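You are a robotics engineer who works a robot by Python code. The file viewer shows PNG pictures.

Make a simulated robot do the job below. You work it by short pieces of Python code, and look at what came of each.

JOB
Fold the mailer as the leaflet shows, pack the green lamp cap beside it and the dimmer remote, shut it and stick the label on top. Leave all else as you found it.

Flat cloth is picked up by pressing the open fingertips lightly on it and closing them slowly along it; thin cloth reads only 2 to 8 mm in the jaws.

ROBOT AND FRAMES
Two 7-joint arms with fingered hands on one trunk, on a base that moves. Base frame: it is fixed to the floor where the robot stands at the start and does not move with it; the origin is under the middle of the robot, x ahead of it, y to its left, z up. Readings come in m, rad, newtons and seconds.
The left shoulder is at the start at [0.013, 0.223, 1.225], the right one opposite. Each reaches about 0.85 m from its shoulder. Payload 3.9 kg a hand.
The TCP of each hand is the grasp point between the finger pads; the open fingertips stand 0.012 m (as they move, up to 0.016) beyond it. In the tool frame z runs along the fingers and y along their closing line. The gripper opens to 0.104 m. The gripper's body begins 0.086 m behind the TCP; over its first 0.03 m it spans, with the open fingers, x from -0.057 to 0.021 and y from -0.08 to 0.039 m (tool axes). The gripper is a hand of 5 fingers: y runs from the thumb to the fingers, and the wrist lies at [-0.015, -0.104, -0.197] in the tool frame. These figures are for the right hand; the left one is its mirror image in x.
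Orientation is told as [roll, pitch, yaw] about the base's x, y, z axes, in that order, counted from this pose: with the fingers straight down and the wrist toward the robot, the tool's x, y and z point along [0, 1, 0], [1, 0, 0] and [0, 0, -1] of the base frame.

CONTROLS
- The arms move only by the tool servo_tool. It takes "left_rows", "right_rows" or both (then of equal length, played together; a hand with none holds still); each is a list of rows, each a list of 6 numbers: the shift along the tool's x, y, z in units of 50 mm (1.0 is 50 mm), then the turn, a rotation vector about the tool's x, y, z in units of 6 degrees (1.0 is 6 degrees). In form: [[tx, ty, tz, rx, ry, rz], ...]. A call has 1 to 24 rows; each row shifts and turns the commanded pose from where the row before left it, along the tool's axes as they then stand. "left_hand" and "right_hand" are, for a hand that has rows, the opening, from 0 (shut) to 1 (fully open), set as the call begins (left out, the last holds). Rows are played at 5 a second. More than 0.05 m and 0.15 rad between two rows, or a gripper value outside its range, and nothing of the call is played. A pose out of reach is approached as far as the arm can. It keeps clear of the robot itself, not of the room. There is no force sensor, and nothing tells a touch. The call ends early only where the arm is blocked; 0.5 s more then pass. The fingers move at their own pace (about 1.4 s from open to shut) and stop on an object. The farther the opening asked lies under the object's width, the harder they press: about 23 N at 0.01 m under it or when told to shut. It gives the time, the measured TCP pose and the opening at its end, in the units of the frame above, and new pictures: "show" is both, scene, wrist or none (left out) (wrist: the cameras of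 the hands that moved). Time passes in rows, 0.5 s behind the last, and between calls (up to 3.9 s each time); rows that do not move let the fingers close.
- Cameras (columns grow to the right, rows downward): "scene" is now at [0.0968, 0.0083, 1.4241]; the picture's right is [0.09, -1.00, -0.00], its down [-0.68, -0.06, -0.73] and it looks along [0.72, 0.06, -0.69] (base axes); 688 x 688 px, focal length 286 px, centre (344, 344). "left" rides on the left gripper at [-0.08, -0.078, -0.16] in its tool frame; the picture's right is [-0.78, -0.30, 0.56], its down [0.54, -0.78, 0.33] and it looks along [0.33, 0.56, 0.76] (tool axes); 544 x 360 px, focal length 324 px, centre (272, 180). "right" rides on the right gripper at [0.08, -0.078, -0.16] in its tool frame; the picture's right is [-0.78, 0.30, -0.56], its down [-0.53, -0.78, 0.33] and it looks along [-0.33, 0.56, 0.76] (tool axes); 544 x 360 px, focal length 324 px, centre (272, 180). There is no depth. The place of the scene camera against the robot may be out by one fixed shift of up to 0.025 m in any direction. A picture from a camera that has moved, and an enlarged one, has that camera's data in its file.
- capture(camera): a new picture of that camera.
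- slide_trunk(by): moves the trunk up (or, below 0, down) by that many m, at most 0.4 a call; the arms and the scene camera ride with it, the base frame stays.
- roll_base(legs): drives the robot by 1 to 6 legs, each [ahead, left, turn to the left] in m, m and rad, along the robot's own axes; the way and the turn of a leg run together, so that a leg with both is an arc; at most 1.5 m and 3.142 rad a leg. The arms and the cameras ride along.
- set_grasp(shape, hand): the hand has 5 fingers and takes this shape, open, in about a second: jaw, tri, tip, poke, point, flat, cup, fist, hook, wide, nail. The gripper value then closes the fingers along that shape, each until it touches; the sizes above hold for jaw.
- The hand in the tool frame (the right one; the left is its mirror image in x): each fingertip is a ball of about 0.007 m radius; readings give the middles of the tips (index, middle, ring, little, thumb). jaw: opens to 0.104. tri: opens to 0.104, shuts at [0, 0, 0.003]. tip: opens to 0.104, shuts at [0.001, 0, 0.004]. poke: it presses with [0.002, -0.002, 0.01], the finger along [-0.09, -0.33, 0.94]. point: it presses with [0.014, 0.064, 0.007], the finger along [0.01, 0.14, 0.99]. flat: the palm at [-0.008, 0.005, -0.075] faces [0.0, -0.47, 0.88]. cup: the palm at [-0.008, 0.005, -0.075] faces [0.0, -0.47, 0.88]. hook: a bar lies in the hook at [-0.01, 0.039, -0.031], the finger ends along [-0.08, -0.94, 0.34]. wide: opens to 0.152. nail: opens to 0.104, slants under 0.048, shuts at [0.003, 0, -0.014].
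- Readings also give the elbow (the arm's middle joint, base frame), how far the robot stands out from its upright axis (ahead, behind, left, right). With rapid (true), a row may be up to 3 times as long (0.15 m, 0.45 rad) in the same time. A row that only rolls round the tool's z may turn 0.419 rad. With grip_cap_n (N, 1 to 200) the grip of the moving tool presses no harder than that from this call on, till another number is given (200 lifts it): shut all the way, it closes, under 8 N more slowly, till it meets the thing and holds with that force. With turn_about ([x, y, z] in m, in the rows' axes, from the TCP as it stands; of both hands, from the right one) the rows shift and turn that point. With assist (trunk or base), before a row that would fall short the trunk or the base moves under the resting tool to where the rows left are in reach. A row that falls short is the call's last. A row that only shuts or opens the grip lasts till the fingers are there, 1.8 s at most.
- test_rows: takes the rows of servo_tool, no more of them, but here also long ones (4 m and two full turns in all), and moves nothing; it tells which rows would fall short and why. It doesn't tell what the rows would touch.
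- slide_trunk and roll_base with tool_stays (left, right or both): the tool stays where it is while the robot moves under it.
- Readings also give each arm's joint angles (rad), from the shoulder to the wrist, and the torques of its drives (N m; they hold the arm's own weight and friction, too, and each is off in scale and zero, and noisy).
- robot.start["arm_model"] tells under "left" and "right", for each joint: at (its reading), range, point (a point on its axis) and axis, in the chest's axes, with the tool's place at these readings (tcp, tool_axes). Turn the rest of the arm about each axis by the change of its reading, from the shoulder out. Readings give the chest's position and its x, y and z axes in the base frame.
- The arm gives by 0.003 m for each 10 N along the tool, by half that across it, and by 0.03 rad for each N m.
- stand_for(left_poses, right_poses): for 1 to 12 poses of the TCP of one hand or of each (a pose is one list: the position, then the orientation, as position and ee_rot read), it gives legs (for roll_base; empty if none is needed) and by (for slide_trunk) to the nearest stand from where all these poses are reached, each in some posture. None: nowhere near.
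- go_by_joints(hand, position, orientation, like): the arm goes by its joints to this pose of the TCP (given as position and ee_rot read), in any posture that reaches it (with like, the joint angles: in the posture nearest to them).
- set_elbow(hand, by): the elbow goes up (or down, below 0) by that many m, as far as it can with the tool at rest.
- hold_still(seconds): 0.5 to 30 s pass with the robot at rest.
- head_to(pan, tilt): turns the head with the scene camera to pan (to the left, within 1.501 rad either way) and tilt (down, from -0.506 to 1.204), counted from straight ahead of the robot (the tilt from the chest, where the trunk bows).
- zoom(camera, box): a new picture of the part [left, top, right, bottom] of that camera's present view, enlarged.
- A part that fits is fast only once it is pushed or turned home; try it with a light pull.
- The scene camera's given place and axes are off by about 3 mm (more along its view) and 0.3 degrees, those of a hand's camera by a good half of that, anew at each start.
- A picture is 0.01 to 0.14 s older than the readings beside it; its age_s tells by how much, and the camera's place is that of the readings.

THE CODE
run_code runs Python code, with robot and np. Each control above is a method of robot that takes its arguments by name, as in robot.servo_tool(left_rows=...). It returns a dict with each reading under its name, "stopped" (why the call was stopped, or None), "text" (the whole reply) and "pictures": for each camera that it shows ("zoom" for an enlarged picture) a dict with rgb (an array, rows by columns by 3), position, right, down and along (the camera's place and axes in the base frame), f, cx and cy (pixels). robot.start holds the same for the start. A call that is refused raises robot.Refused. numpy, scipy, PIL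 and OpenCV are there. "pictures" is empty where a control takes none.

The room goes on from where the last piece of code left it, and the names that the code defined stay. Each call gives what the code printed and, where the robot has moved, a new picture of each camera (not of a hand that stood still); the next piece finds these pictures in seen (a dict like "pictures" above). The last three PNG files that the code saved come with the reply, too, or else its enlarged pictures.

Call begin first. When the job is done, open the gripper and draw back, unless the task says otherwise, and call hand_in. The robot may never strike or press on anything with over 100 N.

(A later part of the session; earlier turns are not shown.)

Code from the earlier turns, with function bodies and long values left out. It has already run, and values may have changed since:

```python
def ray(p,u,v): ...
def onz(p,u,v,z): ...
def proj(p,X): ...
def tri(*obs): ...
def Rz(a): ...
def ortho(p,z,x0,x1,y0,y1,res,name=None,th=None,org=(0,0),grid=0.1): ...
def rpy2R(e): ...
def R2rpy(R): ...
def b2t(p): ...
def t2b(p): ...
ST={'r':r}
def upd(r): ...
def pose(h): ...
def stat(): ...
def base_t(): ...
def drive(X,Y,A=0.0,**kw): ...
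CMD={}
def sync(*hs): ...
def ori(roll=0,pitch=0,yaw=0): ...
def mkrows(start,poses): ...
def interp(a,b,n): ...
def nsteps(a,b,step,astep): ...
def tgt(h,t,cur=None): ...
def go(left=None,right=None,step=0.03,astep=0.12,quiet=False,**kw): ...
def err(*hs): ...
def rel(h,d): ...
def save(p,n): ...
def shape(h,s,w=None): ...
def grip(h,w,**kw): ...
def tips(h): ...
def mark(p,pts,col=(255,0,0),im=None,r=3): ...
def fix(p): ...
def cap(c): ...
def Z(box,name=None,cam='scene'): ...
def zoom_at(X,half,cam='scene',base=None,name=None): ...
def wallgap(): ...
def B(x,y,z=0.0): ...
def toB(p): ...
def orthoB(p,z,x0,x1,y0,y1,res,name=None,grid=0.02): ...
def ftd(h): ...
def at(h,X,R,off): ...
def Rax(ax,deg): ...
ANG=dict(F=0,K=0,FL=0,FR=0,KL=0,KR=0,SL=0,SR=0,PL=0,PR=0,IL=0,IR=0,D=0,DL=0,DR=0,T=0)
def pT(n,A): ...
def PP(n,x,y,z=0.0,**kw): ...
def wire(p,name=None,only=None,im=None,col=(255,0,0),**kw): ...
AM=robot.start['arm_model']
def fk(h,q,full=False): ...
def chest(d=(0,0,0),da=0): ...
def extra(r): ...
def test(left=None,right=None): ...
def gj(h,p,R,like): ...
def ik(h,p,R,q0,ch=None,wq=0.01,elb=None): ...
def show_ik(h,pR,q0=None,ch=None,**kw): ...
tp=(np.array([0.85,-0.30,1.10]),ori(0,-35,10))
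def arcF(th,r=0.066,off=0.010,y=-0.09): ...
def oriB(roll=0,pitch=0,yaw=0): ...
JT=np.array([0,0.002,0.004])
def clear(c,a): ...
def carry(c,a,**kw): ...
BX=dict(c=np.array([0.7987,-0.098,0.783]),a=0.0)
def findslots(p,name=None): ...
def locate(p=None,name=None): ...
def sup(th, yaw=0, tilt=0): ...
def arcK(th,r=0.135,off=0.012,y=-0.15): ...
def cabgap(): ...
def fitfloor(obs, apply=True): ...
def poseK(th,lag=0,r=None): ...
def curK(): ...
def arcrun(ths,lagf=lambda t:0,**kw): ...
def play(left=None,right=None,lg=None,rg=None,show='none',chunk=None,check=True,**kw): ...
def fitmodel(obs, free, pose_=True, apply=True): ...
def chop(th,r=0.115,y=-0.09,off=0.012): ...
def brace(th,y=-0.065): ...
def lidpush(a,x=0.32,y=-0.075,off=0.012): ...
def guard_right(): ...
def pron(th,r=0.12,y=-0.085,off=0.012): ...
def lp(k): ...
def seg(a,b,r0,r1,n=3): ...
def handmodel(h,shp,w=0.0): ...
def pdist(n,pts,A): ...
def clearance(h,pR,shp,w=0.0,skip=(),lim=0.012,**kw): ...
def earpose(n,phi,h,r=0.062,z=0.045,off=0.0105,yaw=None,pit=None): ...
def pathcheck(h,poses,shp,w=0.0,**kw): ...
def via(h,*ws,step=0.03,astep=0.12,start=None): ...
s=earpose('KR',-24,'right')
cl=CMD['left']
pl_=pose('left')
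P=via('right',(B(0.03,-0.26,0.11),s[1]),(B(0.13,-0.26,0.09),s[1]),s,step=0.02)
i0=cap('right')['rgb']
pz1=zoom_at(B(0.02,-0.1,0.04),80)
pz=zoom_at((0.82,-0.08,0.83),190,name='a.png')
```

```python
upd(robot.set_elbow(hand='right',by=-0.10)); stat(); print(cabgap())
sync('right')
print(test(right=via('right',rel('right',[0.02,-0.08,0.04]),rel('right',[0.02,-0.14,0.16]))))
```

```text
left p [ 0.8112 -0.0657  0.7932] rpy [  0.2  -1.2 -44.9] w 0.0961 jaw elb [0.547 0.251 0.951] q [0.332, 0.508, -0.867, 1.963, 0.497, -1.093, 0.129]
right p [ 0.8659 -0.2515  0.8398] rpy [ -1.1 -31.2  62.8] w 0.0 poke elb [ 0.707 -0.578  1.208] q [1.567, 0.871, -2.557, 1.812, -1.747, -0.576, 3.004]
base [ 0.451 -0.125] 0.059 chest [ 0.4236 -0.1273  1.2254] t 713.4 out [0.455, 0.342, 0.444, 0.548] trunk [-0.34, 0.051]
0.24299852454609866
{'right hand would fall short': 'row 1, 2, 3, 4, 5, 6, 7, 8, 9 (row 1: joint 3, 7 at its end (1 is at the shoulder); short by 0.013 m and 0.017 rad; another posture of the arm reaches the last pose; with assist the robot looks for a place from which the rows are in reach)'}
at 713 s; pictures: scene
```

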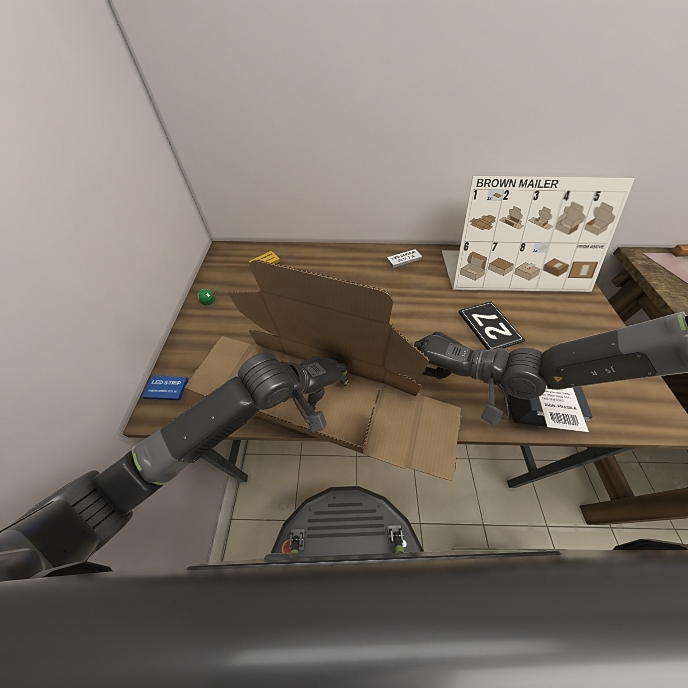

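```python
BX.update(c=np.array([0.80,-0.09,0.783]),a=-0.36); ANG.update(KR=20,DR=30,K=88)
fitmodel([(pz,212,175,'D',.345,.1235),(pz,451,236,'D',.345,-.1235),(pz,156,179,'DL',.311,.2025),(pz,520,297,'DR',.311,-.2025),(pz,195,248,'KL',.158,.2145),(pz,506,345,'KR',.158,-.2145),(pz,501,365,'KR',.091,-.2145),
 (pz,144,257,'IL',.082,.317),(pz,76,350,'IL',-.082,.317),(pz,577,386,'IR',.082,-.317),(pz,564,518,'IR',-.082,-.317),(pz,428,368,'floor',.0463,-.128),(pz,403,461,'F',-.176,-.132),(pz,421,383,'FR',-.158,-.2145)],['K','D','DR','KR','F','FR'])
def jpath(h,q1,n=10,q0=None):
    q0=np.array(q0 if q0 is not None else ST['r'][h+'_joint angles']); c,C=chest(); out=[]
    P0,R0_=fk(h,q0); d=CMD[h][0]-(c+C@P0)
    for k in range(1,n+1):
        P,RR=fk(h,q0+(np.array(q1)-q0)*k/n); out.append((c+C@P+d,C@RR))
    return out
for tp in [(np.array([0.93,-0.36,0.97]),ori(0,-20,50)),(np.array([0.93,-0.36,0.97]),ori(20,-10,60)),(np.array([0.92,-0.35,0.95]),ori(0,0,60))]:
    q=show_ik('right',tp,[1.3,0.9,-1.9,1.8,-1.2,-0.6,2.2],wq=0.03)
    P=jpath('right',q,12); print(pathcheck('right',P,'poke'),test(right=P))
```

```text
c [ 0.8081 -0.05    0.783 ] a -0.3013 {'K': np.float64(95.7), 'D': np.float64(1.5), 'DR': np.float64(18.2), 'KR': np.float64(6.6), 'F': np.float64(80.8), 'FR': np.float64(92.1)} res [0.1 1.3 0.3 1.1 1.9 2.  5.  3.7 4.1 0.6 1.4 2.4 2.3 2.7]
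right q [ 1.57  1.31 -1.9   1.88 -1.05  0.32  2.41] err 0.0 0.0 elbow [ 0.595 -0.653  1.218] wrist [ 0.835 -0.496  1.12 ]
{} {}
right q [ 1.52  1.09 -1.78  1.45 -0.66  0.95  2.18] err 0.0001 0.001 elbow [ 0.66  -0.619  1.21 ] wrist [ 0.933 -0.517  1.129]
{} {}
right q [ 1.83  1.08 -2.15  1.79 -1.19  0.61  2.59] err 0.0 0.0 elbow [ 0.656 -0.62   1.256] wrist [ 0.881 -0.448  1.147]
{} {}
at 713 s; pictures: scene
```

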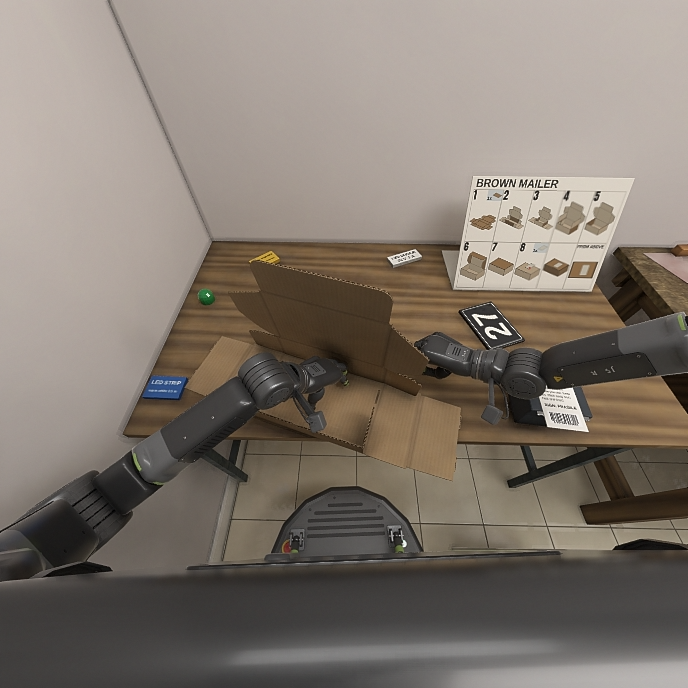

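```python
q=show_ik('right',(np.array([0.93,-0.36,0.97]),ori(20,-10,60)),[1.3,0.9,-1.9,1.8,-1.2,-0.6,2.2],wq=0.03)
play(right=jpath('right',q,12)); err('right'); sync('right')
go(right=(np.array([0.92,-0.52,1.10]),ori(0,-25,10))); stat()
tp=CMD['right']; q=show_ik('right',tp,[0.6,1.0,-0.7,2.0,0.8,-1.0,0.6])
```

```text
right q [ 1.52  1.09 -1.78  1.45 -0.66  0.95  2.18] err 0.0001 0.001 elbow [ 0.66  -0.619  1.21 ] wrist [ 0.933 -0.517  1.129]
right at [ 0.9298 -0.3596  0.9673] err mm [-0.7 -0.1 -1.9] deg [0.3 0.3 0.1] w 0.0 elb [ 0.66  -0.618  1.202]
right elbow gap -0.012 -> 0.007 [ 0.594 -0.522  0.978]
Traceback (most recent call last):
  File "code102", line 4, in <module>
    go(right=(np.array([0.92,-0.52,1.10]),ori(0,-25,10))); stat()
    ~~^^^^^^^^^^^^^^^^^^^^^^^^^^^^^^^^^^^^^^^^^^^^^^^^^^^
  File "code11", line 41, in go
    r=play(**{h:interp(CMD[h],T[h],n) for h in T},**kw)
  File "code75", line 47, in play
    if 'right' in P: guard_right()
                     ~~~~~~~~~~~^^
  File "code86", line 7, in guard_right
    if cabgap()<0.025: raise RuntimeError('elbow near cabinet')
                       ^^^^^^^^^^^^^^^^^^^^^^^^^^^^^^^^^^^^^^^^
RuntimeError: elbow near cabinet
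at 724 s; pictures: scene, right
```

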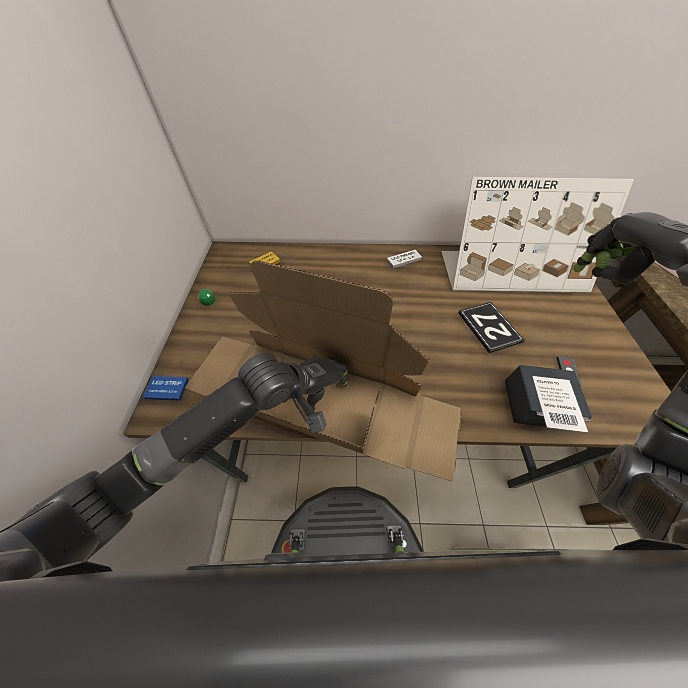

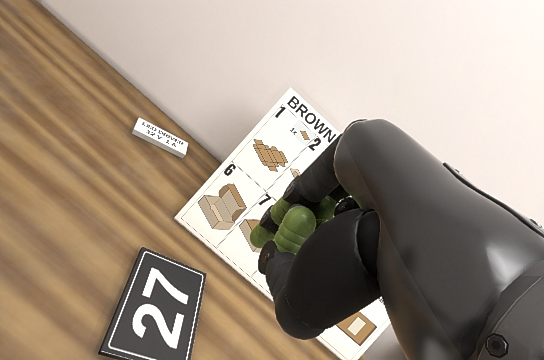

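```python
stat()
print(CMD)
print(BX, ANG)
p=cap('scene'); save(p['rgb'],'s.png') if False else None
```

```text
left p [ 0.811  -0.0654  0.7929] rpy [  0.3  -1.3 -45. ] w 0.0945 jaw elb [0.546 0.25  0.951] q [0.33, 0.506, -0.867, 1.96, 0.496, -1.087, 0.126]
right p [ 0.9205 -0.5022  1.0848] rpy [  1.4 -22.5  15.7] w 0.0 poke elb [ 0.594 -0.522  0.978] q [0.367, 0.555, 0.529, 2.054, -2.201, 1.618, 2.915]
base [ 0.451 -0.125] 0.059 chest [ 0.4222 -0.1275  1.2264] t 723.9 out [0.484, 0.341, 0.444, 0.507] trunk [-0.34, 0.051]
{'left': (array([ 0.8103, -0.0657,  0.785 ]), array([[ 0.7071,  0.7072,  0.    ],
       [ 0.7072, -0.7071,  0.    ],
       [-0.    , -0.    , -1.    ]])), 'right': (array([ 0.9211, -0.5022,  1.0853]), array([[-0.2776,  0.8897,  0.3624],
       [ 0.9604,  0.2471,  0.129 ],
       [ 0.0253,  0.3838, -0.9231]]))}
{'c': array([ 0.8081, -0.05  ,  0.783 ]), 'a': np.float64(-0.30132741439458244)} {'F': np.float64(80.77738154107466), 'K': np.float64(95.67321000144183), 'FL': 0, 'FR': np.float64(92.09165511348563), 'KL': 0, 'KR': np.float64(6.613314279289541), 'SL': 0, 'SR': 0, 'PL': 0, 'PR': 0, 'IL': 0, 'IR': 0, 'D': np.float64(1.5494681234832017), 'DL': np.float64(0.7436861176776481), 'DR': np.float64(18.22771939474641), 'T': np.float64(-2.8188539033077427)}
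at 724 s; pictures: none, as the robot has not moved
```

```python
p=cap('scene'); wire(p,'w.png')
```

```text
at 724 s; pictures: w.png
```

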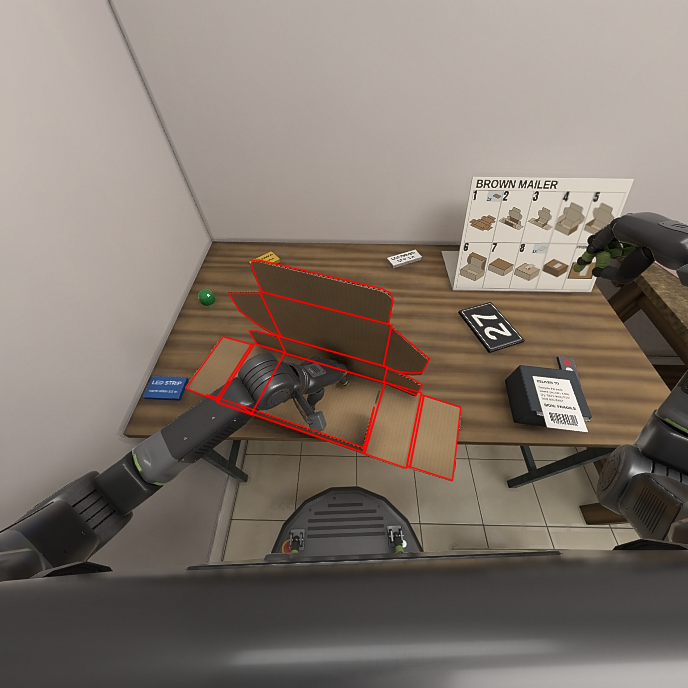

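```python
sync()
Z([460,170,640,300],'leaf.png')
print(np.array(AM['right']['range']).round(2))
q0=np.array(ST['r']['right_joint angles'])
c,C=chest()
for tp,like in [((np.array([0.88,-0.40,1.08]),ori(0,-15,30)),[0.6,0.6,-0.7,2.0,0.8,-1.0,0.6]),((np.array([0.92,-0.42,1.10]),ori(0,-20,20)),[0.6,0.6,-0.5,1.8,0.8,-1.0,0.6])]:
    q=show_ik('right',tp,like)
    for k in range(0,11):
        P,RR,pts=fk('right',q0+(q-q0)*k/10,True); e=c+C@pts[3]
        d=np.array([max(e[0]-0.53,0),max(e[1]+0.555,0),max(e[2]-0.95,0)])
        print(k,(c+C@P).round(3),e.round(3),round(np.linalg.norm(d)-0.07,3))
```

```text
[[-1.15  2.97]
 [-0.4   2.57]
 [-2.57  2.57]
 [ 0.03  2.51]
 [-2.86  2.86]
 [-2.01  2.01]
 [-3.    3.  ]]
right q [ 0.24  1.08  0.12  2.22  1.25 -1.24  0.14] err 0.0 0.0 elbow [ 0.544 -0.634  1.083] wrist [ 0.756 -0.489  1.243]
0 [ 0.92  -0.502  1.085] [ 0.595 -0.522  0.977] 0.008
1 [ 0.932 -0.443  1.152] [ 0.59  -0.536  0.984] 0.002
2 [ 0.919 -0.395  1.227] [ 0.585 -0.55   0.993] -0.0
3 [ 0.896 -0.375  1.3  ] [ 0.579 -0.562  1.002] 0.002
4 [ 0.882 -0.385  1.36 ] [ 0.574 -0.575  1.012] 0.006
5 [ 0.892 -0.415  1.392] [ 0.569 -0.586  1.022] 0.012
6 [ 0.924 -0.446  1.384] [ 0.564 -0.597  1.033] 0.02
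7 [ 0.96  -0.46   1.334] [ 0.559 -0.607  1.045] 0.029
8 [ 0.976 -0.45   1.252] [ 0.554 -0.617  1.057] 0.04
9 [ 0.95  -0.425  1.158] [ 0.549 -0.626  1.07 ] 0.051
10 [ 0.88 -0.4   1.08] [ 0.544 -0.634  1.083] 0.064
right q [ 0.33  1.11  0.03  2.17  1.09 -1.16  0.3 ] err 0.0 0.0 elbow [ 0.554 -0.638  1.095] wrist [ 0.769 -0.491  1.25 ]
0 [ 0.92  -0.502  1.085] [ 0.595 -0.522  0.977] 0.008
1 [ 0.934 -0.444  1.151] [ 0.592 -0.537  0.986] 0.004
2 [ 0.924 -0.396  1.223] [ 0.589 -0.551  0.996] 0.004
3 [ 0.903 -0.372  1.294] [ 0.585 -0.564  1.006] 0.008
4 [ 0.89  -0.377  1.354] [ 0.581 -0.576  1.017] 0.014
5 [ 0.898 -0.403  1.39 ] [ 0.577 -0.588  1.029] 0.022
6 [ 0.927 -0.433  1.391] [ 0.573 -0.6    1.041] 0.031
7 [ 0.965 -0.453  1.351] [ 0.568 -0.61   1.054] 0.041
8 [ 0.987 -0.454  1.276] [ 0.564 -0.62   1.067] 0.052
9 [ 0.975 -0.439  1.185] [ 0.559 -0.629  1.081] 0.064
10 [ 0.92 -0.42  1.1 ] [ 0.554 -0.638  1.095] 0.077
at 724 s; pictures: leaf.png
```

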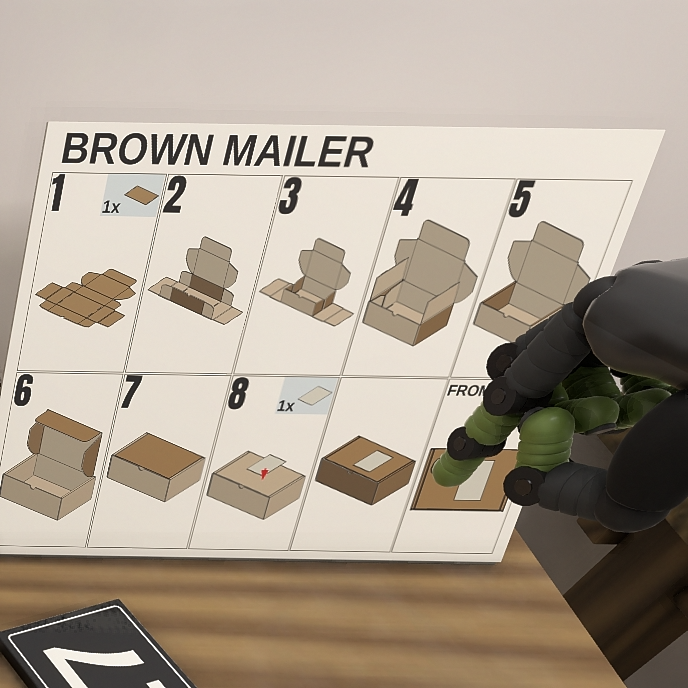

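```python
def raw(h,poses,**kw):
    r=upd(robot.servo_tool(**{h+'_rows':mkrows(CMD[h],poses)},**kw))
    if r.get('stopped') or extra(r): print('stopped',r.get('stopped'),extra(r)); sync(h)
    else: CMD[h]=poses[-1]
    return r
for k in range(3):
    raw('right',via('right',rel('right',(0.012,0.03,0.01))))
    print(pose('right')[0].round(3),b2t(ST['r']['right_elbow']).round(3),round(cabgap(),3))
stat()
```

```text
[ 0.935 -0.473  1.095] [ 0.615 -0.512  0.979] 0.029
[ 0.944 -0.441  1.105] [ 0.643 -0.487  0.979] 0.065
[ 0.957 -0.411  1.113] [ 0.667 -0.457  0.984] 0.102
left p [ 0.8109 -0.0655  0.793 ] rpy [  0.2  -1.2 -44.9] w 0.0959 jaw elb [0.547 0.248 0.95 ] q [0.33, 0.508, -0.867, 1.963, 0.496, -1.089, 0.127]
right p [ 0.9569 -0.4113  1.1134] rpy [  1.4 -22.7  15.8] w 0.0 poke elb [ 0.667 -0.457  0.984] q [0.599, 0.349, 0.302, 2.11, -2.491, 1.744, 3.012]
base [ 0.451 -0.125] 0.059 chest [ 0.4232 -0.1259  1.2257] t 727.2 out [0.524, 0.342, 0.444, 0.414] trunk [-0.34, 0.051]
at 727 s; pictures: scene, right
```

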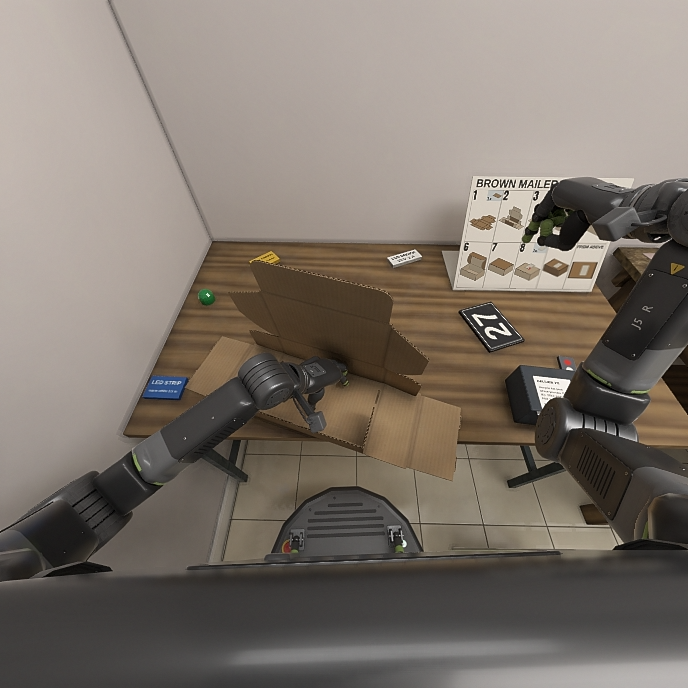

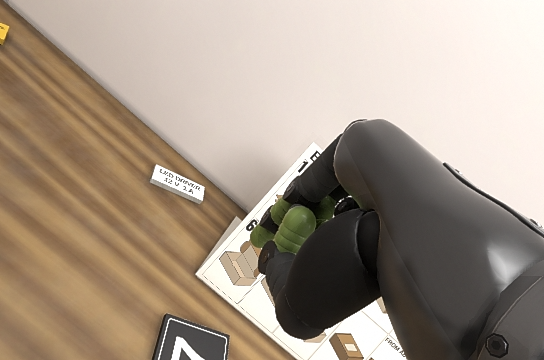

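```python
def jcheck(h,q,n=10):
    q0=np.array(ST['r'][h+'_joint angles']); c,C=chest()
    for k in range(0,n+1):
        P,RR,pts=fk(h,q0+(q-q0)*k/n,True); e=c+C@pts[3]
        d=np.array([max(e[0]-0.53,0),max(e[1]+0.555,0),max(e[2]-0.95,0)])
        print(k,(c+C@P).round(3),e.round(3),round(np.linalg.norm(d)-0.07,3) if h=='right' else round(0.386-0.066-e[1],3))
tp=(np.array([0.95,-0.38,1.12]),ori(0,-25,15))
q=show_ik('right',tp,[0.6,0.5,-0.3,2.0,0.8,-1.2,0.4],elb=(0.66,-0.48,1.0))
jcheck('right',q)
```

```text
right q [ 0.54  0.53  0.12  2.2   0.69 -1.59  0.13] err 0.0 0.0 elbow [ 0.644 -0.504  0.993] wrist [ 0.782 -0.441  1.255]
0 [ 0.956 -0.41   1.115] [ 0.667 -0.453  0.982] 0.103
1 [ 0.97  -0.353  1.185] [ 0.665 -0.459  0.983] 0.099
2 [ 0.953 -0.312  1.268] [ 0.662 -0.464  0.984] 0.094
3 [ 0.92  -0.307  1.35 ] [ 0.66  -0.469  0.984] 0.09
4 [ 0.895 -0.34   1.414] [ 0.658 -0.474  0.985] 0.085
5 [ 0.895 -0.397  1.445] [ 0.656 -0.479  0.986] 0.081
6 [ 0.926 -0.451  1.433] [ 0.653 -0.484  0.987] 0.077
7 [ 0.972 -0.476  1.379] [ 0.651 -0.489  0.989] 0.073
8 [ 1.004 -0.463  1.296] [ 0.648 -0.494  0.99 ] 0.069
9 [ 1.    -0.423  1.203] [ 0.646 -0.499  0.991] 0.065
10 [ 0.95 -0.38  1.12] [ 0.644 -0.504  0.993] 0.062
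at 727 s; pictures: none, as the robot has not moved
```

```python
q0=np.array(ST['r']['right_joint angles']); q1=q.copy(); q1[:4]=[0.62,0.45,0.1,2.1]
c,C=chest()
for f in (0.58,1.0):
    qq=q0+(q1-q0)*f; P,RR=fk('right',qq)
    try:
        gj('right',c+C@P,C@RR,qq)
    except robot.Refused as e:
        print('refused',e); break
    stat(); print(cabgap())
```

```text
{}
left p [ 0.8111 -0.0661  0.7932] rpy [  0.2  -1.3 -44.8] w 0.0945 jaw elb [0.546 0.251 0.953] q [0.328, 0.506, -0.867, 1.96, 0.494, -1.086, 0.127]
right p [ 0.9355 -0.4491  1.4395] rpy [ 153.6  -61.1 -143.5] w 0.0 poke elb [ 0.596 -0.647  1.155] q [0.848, 1.22, -0.592, 2.103, -1.127, -0.981, 2.375]
base [ 0.451 -0.125] 0.059 chest [ 0.4232 -0.1281  1.2262] t 731.3 out [0.479, 0.341, 0.443, 0.605] trunk [-0.34, 0.051]
0.14497485007482508
{}
left p [ 0.8108 -0.066   0.7928] rpy [  0.1  -1.1 -44.8] w 0.0945 jaw elb [0.548 0.252 0.952] q [0.33, 0.506, -0.867, 1.963, 0.494, -1.091, 0.129]
right p [ 0.974  -0.3614  1.1279] rpy [  5.9 -25.2  13.5] w 0.0 poke elb [ 0.607 -0.641  1.157] q [0.953, 1.189, -0.703, 2.1, 0.942, -0.972, 0.714]
base [ 0.451 -0.125] 0.059 chest [ 0.4234 -0.1266  1.2254] t 734.5 out [0.543, 0.342, 0.443, 0.601] trunk [-0.34, 0.051]
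0.15102150212993212
at 735 s; pictures: scene, right
```

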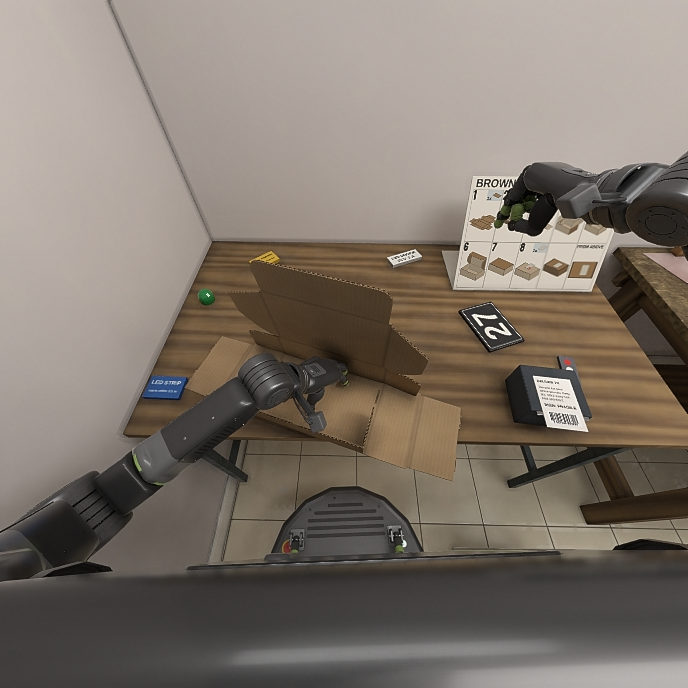

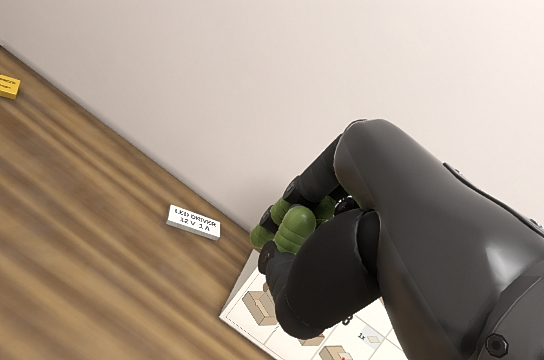

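```python
import time
sync()
print('left in B',toB(CMD['left'][0]).round(4), clearance('left',CMD['left'],'jaw',0.9,lim=0.03))
print(toB(tips('left')[0]),[toB(t).round(4) for t in tips('left')])
q=np.array(ST['r']['right_joint angles'])
for phi in (-20,0,20,45,70,90,120,145):
    pR=earpose('KR',phi,'right')
    q=show_ik('right',pR,q)
    print(phi,pR[0].round(3),clearance('right',pR,'poke',KR=max(phi,7),lim=0.02))
    Pl,rl=handmodel('left','jaw',0.9); Wl=CMD['left'][0]+Pl@CMD['left'][1].T
    Pr,rr=handmodel('right','poke'); Wr=pR[0]+Pr@pR[1].T
    print('   hands',(np.linalg.norm(Wl[:,None]-Wr[None],axis=2)-rl[:,None]-rr[None]).min().round(3))
```

```text
left in B [ 0.0073 -0.0145  0.0098] {'floor': (-2, (0, -55, 3)), 'K': (-8, (46, 58, -58)), 'D': (5, (47, 47, -65)), 'table': 1}
[ 0.0524 -0.0451  0.0071] [array([ 0.0524, -0.0451,  0.0071]), array([ 0.0605, -0.0301,  0.0075]), array([ 0.0676, -0.0154,  0.0097]), array([ 0.0732, -0.0024,  0.0276]), array([-0.0414,  0.0107,  0.0049])]
right q [ 0.1   0.63 -0.26  1.65  1.77 -1.01 -1.32] err 0.0 0.0 elbow [ 0.529 -0.534  0.961] wrist [ 0.821 -0.453  0.945]
-20 [ 0.864 -0.265  0.833] {}
   hands 0.134
right q [ 0.03  0.65 -0.23  1.72  1.77 -0.98 -1.33] err 0.0 0.0 elbow [ 0.509 -0.54   0.963] wrist [ 0.799 -0.454  0.943]
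0 [ 0.842 -0.265  0.831] {'KR': (7, (13, 0, -39))}
   hands 0.135
right q [-0.07  0.66 -0.22  1.81  1.72 -0.9  -1.27] err 0.0 0.0 elbow [ 0.485 -0.545  0.964] wrist [ 0.77  -0.445  0.943]
20 [ 0.821 -0.259  0.829] {'KR': (0, (3, 0, 3))}
   hands 0.13
right q [-0.18  0.65 -0.22  1.94  1.56 -0.77 -1.14] err 0.0 0.0 elbow [ 0.456 -0.541  0.962] wrist [ 0.733 -0.42   0.944]
45 [ 0.8   -0.242  0.827] {'KR': (0, (3, 0, 3)), 'DR': (11, (-10, 26, -80))}
   hands 0.118
right q [-0.36  0.4  -0.14  2.1   1.09 -0.68 -0.86] err 0.0 0.0 elbow [ 0.392 -0.475  0.935] wrist [ 0.677 -0.372  0.942]
70 [ 0.788 -0.217  0.825] {'KR': (0, (3, 0, 3)), 'DR': (4, (-30, 26, -80))}
   hands 0.101
right q [-0.46  0.12 -0.12  2.15  0.78 -0.64 -0.79] err 0.0 0.0 elbow [ 0.348 -0.391  0.926] wrist [ 0.643 -0.325  0.937]
90 [ 0.787 -0.196  0.824] {'FR': (20, (13, 0, -39)), 'KR': (0, (3, 0, 3)), 'DR': (1, (-48, 26, -80))}
   hands 0.084
right q [-0.49 -0.11 -0.15  2.12  0.58 -0.56 -0.8 ] err 0.0 0.0 elbow [ 0.335 -0.316  0.93 ] wrist [ 0.635 -0.275  0.931]
120 [ 0.799 -0.166  0.824] {'FR': (-3, (12, -28, -45)), 'KR': (-3, (-10, 28, -32)), 'DR': (4, (-48, 23, -63))}
   hands 0.053
right q [-0.48 -0.28 -0.15  2.07  0.45 -0.48 -0.82] err 0.0 0.0 elbow [ 0.34  -0.261  0.939] wrist [ 0.641 -0.239  0.928]
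145 [ 0.819 -0.148  0.826] {'K': (7, (-48, 20, -46)), 'D': (9, (-48, 20, -46)), 'FR': (-11, (5, -36, -80)), 'KR': (-4, (-10, 28, -32)), 'DR': (2, (-48, 20, -46))}
   hands 0.026
at 735 s; pictures: none, as the robot has not moved
```

```python
def chest_at(X,Y,A=0.0,dz=0.0):
    c,C=chest(); x,y,a=base_t()
    Rr=Rz(A-a); return (np.array([X,Y,0])+Rr@(c-np.array([x,y,0]))+np.array([0,0,dz]),Rr@C)
def egap(h,e):
    if h=='left': return 0.386-0.066-e[1]
    d=np.array([max(e[0]-0.53,0),max(e[1]+0.555,0),max(e[2]-0.95,0)]); return np.linalg.norm(d)-0.07
def survey(h,poses,ch,q0,elb=None):
    q=np.array(q0)
    for pR in poses:
        q,e,ea,pts=ik(h,pR[0],pR[1],q,ch,elb=elb)
        print(q.round(2),round(e,3),round(ea,2),'elb',pts[3].round(3),'gap',round(egap(h,pts[3]),3),'wr',pts[5].round(3))
for X,Y,A in ((0.36,-0.12,0.0),(0.34,-0.08,-0.1)):
    print(X,Y,A)
    survey('right',[earpose('KR',phi,'right') for phi in (-20,20,70,120,145)],chest_at(X,Y,A),[0.6,1.0,-0.7,2.0,1.5,-1.0,-0.6],elb=(0.5,-0.6,1.12))
    survey('left',[at('left',B(-0.012,0.01,0),oriB(0,0,-50),JT)],chest_at(X,Y,A),ST['r']['left_joint angles'])
```

```text
0.36 -0.12 0.0
[ 0.67  0.69 -0.89  1.21  2.22 -0.88 -1.57] 0.0 0.0 elb [ 0.541 -0.539  1.024] gap 0.007 wr [ 0.821 -0.453  0.945]
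[ 0.7   0.85 -1.15  1.44  2.44 -0.63 -1.64] 0.0 0.0 elb [ 0.522 -0.578  1.054] gap 0.034 wr [ 0.77  -0.444  0.943]
[ 0.73  0.93 -1.44  1.82  2.54  0.11 -1.57] 0.0 0.0 elb [ 0.512 -0.593  1.067] gap 0.047 wr [ 0.677 -0.372  0.942]
[ 0.75  0.72 -1.58  1.89  2.53  0.74 -1.49] 0.0 0.0 elb [ 0.544 -0.545  1.034] gap 0.016 wr [ 0.635 -0.275  0.931]
[ 0.8   0.61 -1.63  1.83  2.54  0.91 -1.44] 0.0 0.0 elb [ 0.567 -0.515  1.027] gap 0.024 wr [ 0.641 -0.239  0.928]
[ 0.53  0.51 -0.79  1.6   1.03 -1.07 -0.55] 0.0 0.0 elb [0.531 0.25  0.978] gap 0.07 wr [0.772 0.067 0.984]
0.34 -0.08 -0.1
[ 0.83  0.53 -0.97  0.89  2.27 -1.07 -1.69] 0.0 0.0 elb [ 0.533 -0.477  1.036] gap 0.046 wr [ 0.821 -0.453  0.945]
[ 0.88  0.73 -1.3   1.2   2.57 -0.79 -1.75] 0.0 0.0 elb [ 0.505 -0.528  1.064] gap 0.047 wr [ 0.77  -0.444  0.943]
[ 0.82  0.86 -1.45  1.66  2.7  -0.08 -1.72] 0.0 0.0 elb [ 0.471 -0.554  1.069] gap 0.049 wr [ 0.677 -0.372  0.942]
[ 0.87  0.71 -1.65  1.79  2.51  0.58 -1.4 ] 0.0 0.0 elb [ 0.504 -0.52   1.053] gap 0.039 wr [ 0.635 -0.275  0.931]
[ 0.94  0.59 -1.75  1.74  2.54  0.78 -1.33] 0.0 0.0 elb [ 0.535 -0.492  1.054] gap 0.052 wr [ 0.641 -0.239  0.928]
[ 0.53  0.51 -0.79  1.59  0.98 -1.04 -0.45] 0.0 0.0 elb [0.549 0.272 0.979] gap 0.048 wr [0.772 0.067 0.984]
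at 735 s; pictures: none, as the robot has not moved
```

```python
sync()
go(left=rel('left',(-0.008,0.002,0.012)))
grip('left',0.3)
P=via('left',rel('left',(-0.015,0.01,0.06)),rel('left',(-0.01,0.05,0.16)))
print(pathcheck('left',P,'jaw',0.3))
play(left=P)
stat()
drive(0.36,-0.125,0.0)
sync(); stat()
p=cap('scene'); wire(p,'w.png')
```

```text
left at [ 0.8021 -0.0635  0.8027] err mm [-0.7  0.5 -2.1] deg [ 0.1  0.1 -0.1] w 0.0929 elb [0.545 0.254 0.952]
{}
left elbow gap 0.045 -> 0.071
left p [ 0.791  -0.0137  0.9676] rpy [  0.1  -1.  -45. ] w 0.032 jaw elb [0.581 0.263 0.972] q [0.454, 0.52, -0.501, 2.346, 0.803, -1.641, 0.15]
right p [ 0.9748 -0.362   1.1296] rpy [  5.9 -25.2  13.5] w 0.0 poke elb [ 0.609 -0.638  1.158] q [0.953, 1.189, -0.703, 2.1, 0.941, -0.972, 0.716]
base [ 0.451 -0.125] 0.059 chest [ 0.4234 -0.1276  1.2251] t 741.9 out [0.544, 0.342, 0.452, 0.601] trunk [-0.34, 0.051]
left p [ 0.705  -0.0326  0.9668] rpy [  0.1  -0.9 -48.1] w 0.032 jaw elb [0.512 0.251 0.973] q [0.454, 0.52, -0.503, 2.346, 0.803, -1.641, 0.15]
right p [ 0.8686 -0.3922  1.1278] rpy [  5.9 -25.2  10.2] w 0.0 poke elb [ 0.484 -0.647  1.159] q [0.953, 1.189, -0.703, 2.1, 0.941, -0.972, 0.716]
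base [ 0.3602 -0.126 ] -0.003 chest [ 0.3309 -0.1255  1.2263] t 743.8 out [0.545, 0.341, 0.452, 0.601] trunk [-0.34, 0.051]
at 744 s; pictures: scene, right, left, w.png
```

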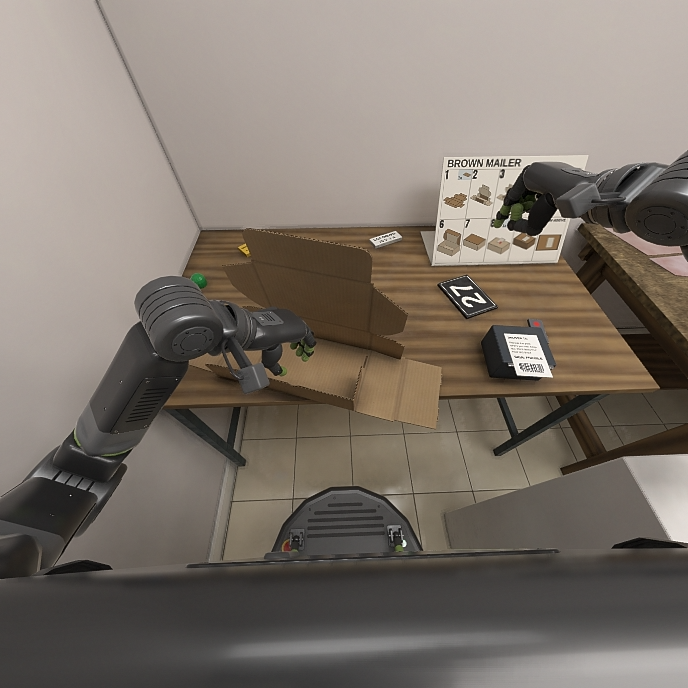

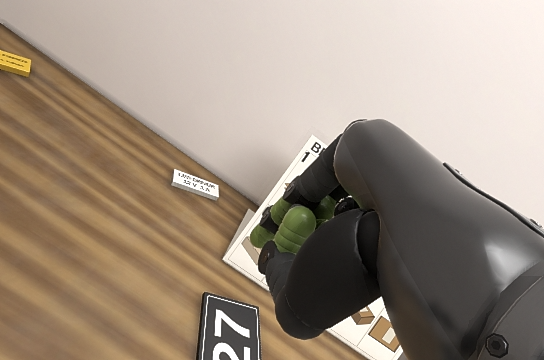

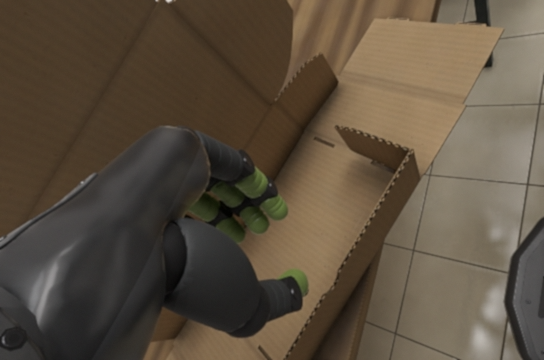

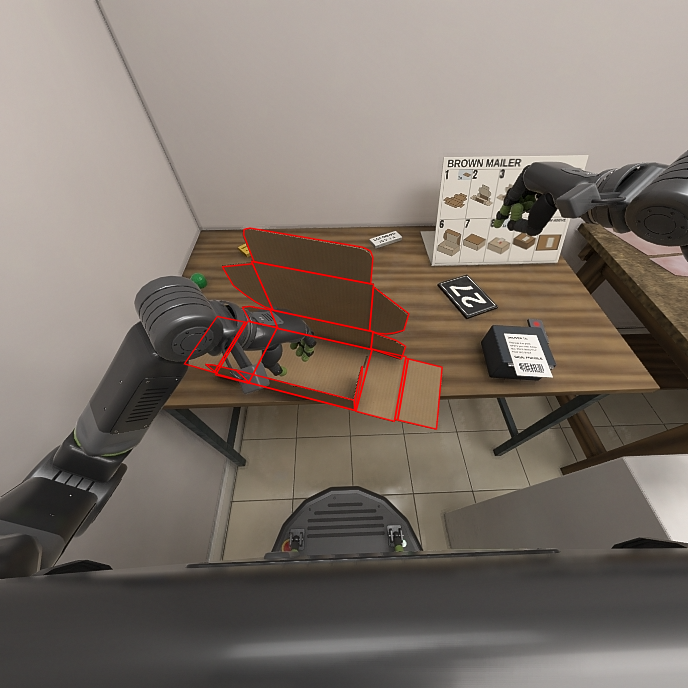

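```python
def handgap(pl,sl,wl,pr,sr,wr):
    Pl,rl=handmodel('left',sl,wl); Wl=pl[0]+Pl@pl[1].T
    Pr,rr=handmodel('right',sr,wr); Wr=pr[0]+Pr@pr[1].T
    return round(float((np.linalg.norm(Wl[:,None]-Wr[None],axis=2)-rl[:,None]-rr[None]).min()),3)
gl=(B(-0.094,0.118,0.060),oriB(-8,0,0)); gr=(B(-0.094,-0.068,0.060),oriB(8,0,0))
print(clearance('left',gl,'jaw',0.4,lim=0.02)); print(clearance('right',gr,'jaw',0.4,lim=0.02)); print(handgap(gl,'jaw',0.4,gr,'jaw',0.4))
def moved(pR,c1,a1):
    Rr=Rz(a1-BX['a']); return (np.array(c1)+Rr@(pR[0]-BX['c']),Rr@pR[1])
c1=np.array([0.815,-0.11,0.783])
survey('left',[gl,moved(gl,c1,0)],chest(),ST['r']['left_joint angles'])
survey('right',[gr,moved(gr,c1,0)],chest(),ST['r']['right_joint angles'])
up=np.array([0,0,0.08])
print(test(left=via('left',(gl[0]+up,gl[1]),gl,moved(gl,c1,0))), test(right=via('right',(gr[0]+up*2+np.array([0,-0.1,0]),gr[1]),(gr[0]+up,gr[1]),gr,moved(gr,c1,0))))
```

```text
{'F': (14, (0, -36, -25)), 'FL': (17, (0, -36, -25))}
{'F': (14, (0, -36, -25)), 'FR': (5, (-44, 38, -40))}
0.016
[ 0.04  0.6  -0.2   2.07  0.65 -1.24  0.2 ] 0.0 0.0 elb [0.399 0.28  0.955] gap 0.04 wr [0.666 0.162 1.036]
[-0.03  0.3  -0.37  2.23  0.08 -1.44  0.55] 0.0 0.0 elb [0.377 0.187 0.911] gap 0.133 wr [0.617 0.05  1.036]
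[ 0.57  0.17 -1.3   1.97 -0.07 -1.85  1.61] 0.0 0.0 elb [ 0.546 -0.385  0.952] gap 0.101 wr [ 0.586 -0.096  1.036]
[ 0.61  0.57 -1.23  2.15  0.17 -1.48  1.36] 0.0 0.0 elb [ 0.536 -0.509  0.994] gap -0.006 wr [ 0.617 -0.22   1.036]
{} {}
at 744 s; pictures: scene
```

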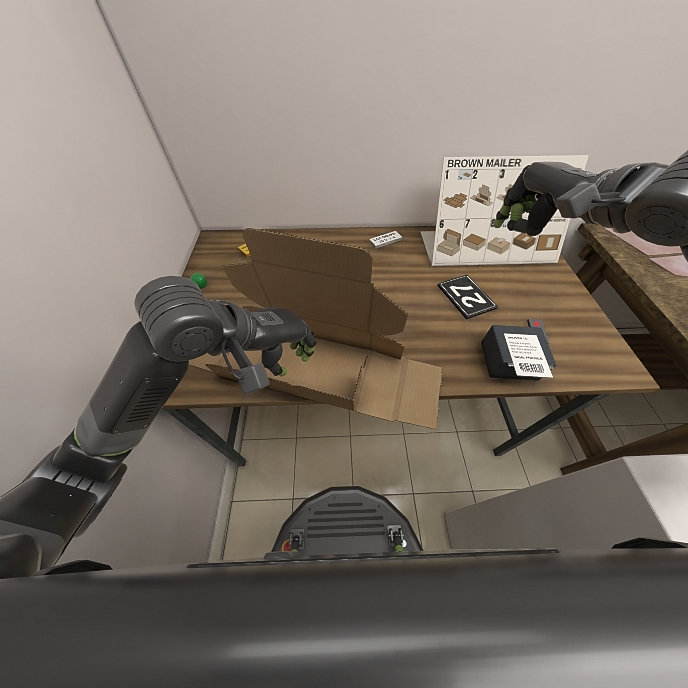

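```python
gl=(B(-0.094,0.045,0.055),oriB(0,0,0))
grip('left',0.45)
P=via('left',(gl[0]+up,gl[1]),gl)
print(pathcheck('left',P,'jaw',0.45))
play(left=P); err('left')
play(left=[CMD['left']]*12,lg=0.0)
print(ST['r']['left_opening'] if 'left_opening' in ST['r'] else [k for k in ST['r'] if 'left' in k]); print(ftd('left').round(4))
tg=moved(CMD['left'],c1,0.0)
go(left=tg,step=0.012,astep=0.04)
p=cap('scene'); old=dict(BX); BX.update(c=c1.copy(),a=0.0); wire(p,'w.png')
```

```text
{}
left at [0.7297 0.022  0.8401] err mm [-2.   1.2  2.1] deg [-0.2  0.2 -0. ] w 0.0464 elb [0.422 0.259 0.945]
['left_position', 'left_ee_rot', 'left_width', 'left_shape', 'left_fingertips', 'left_joint angles', 'left_joint torques', 'left_elbow', "left joints allow a turn about the tool's z of", 'trunk travel left (down, up)']
[[-0.006   0.0039  0.004 ]
 [ 0.0112  0.0043  0.0024]
 [ 0.028   0.0045  0.    ]
 [ 0.0418  0.0029 -0.0118]
 [ 0.0009 -0.0076  0.0022]]
left at [ 0.7222 -0.0652  0.8383] err mm [ 1.2 -0.2  0.3] deg [-0.1 -0.4  0.1] w 0.0001 elb [0.429 0.15  0.906]
at 758 s; pictures: scene, left, w.png
```

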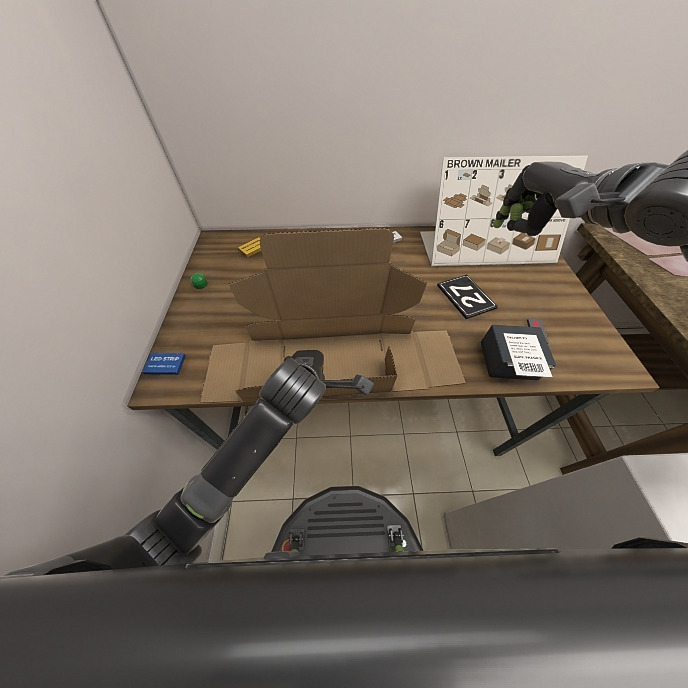

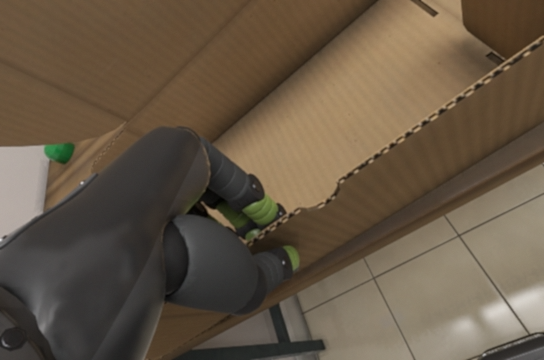

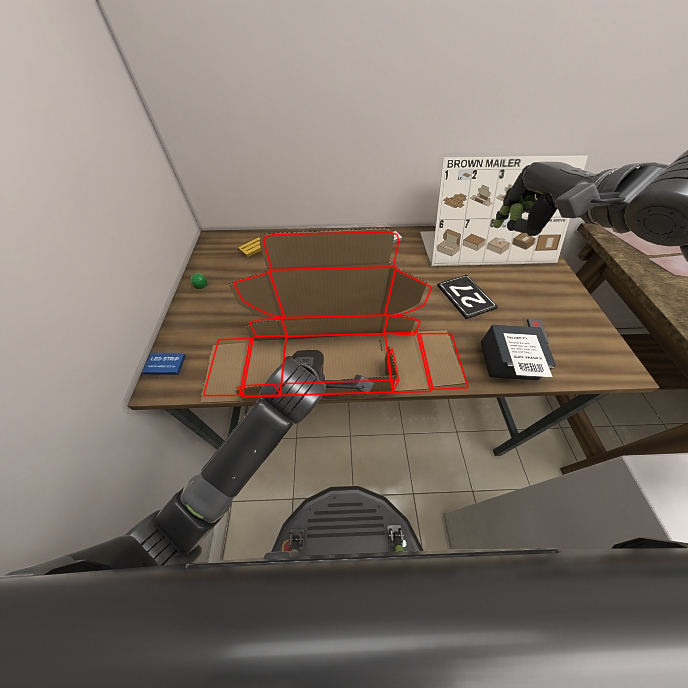

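```python
play(left=[CMD['left']]*3,lg=0.45)
go(left=rel('left',(0,0,0.07)))
go(left=(np.array([0.74,0.12,0.98]),ori(0,0,-15)))
p=locate(); wire(p,'w.png'); save(p,'z.png')
```

```text
left at [ 0.72   -0.0655  0.9094] err mm [-1.  -0.5  1.4] deg [-0.1 -0.2 -0.1] w 0.047 elb [0.472 0.141 0.919]
left elbow gap 0.039 -> 0.099
left at [0.7379 0.1182 0.9827] err mm [-2.1 -1.8  2.7] deg [-0.  -0.2  0.3] w 0.047 elb [0.47  0.221 0.938]
slots [[0.0485, -0.1203, 0.036], [0.037, 0.1356, 0.036]]
BX {'c': array([ 0.8115, -0.1044,  0.783 ]), 'a': np.float64(0.04490186633783827)}
at 766 s; pictures: scene, left, w.png, z.png
```

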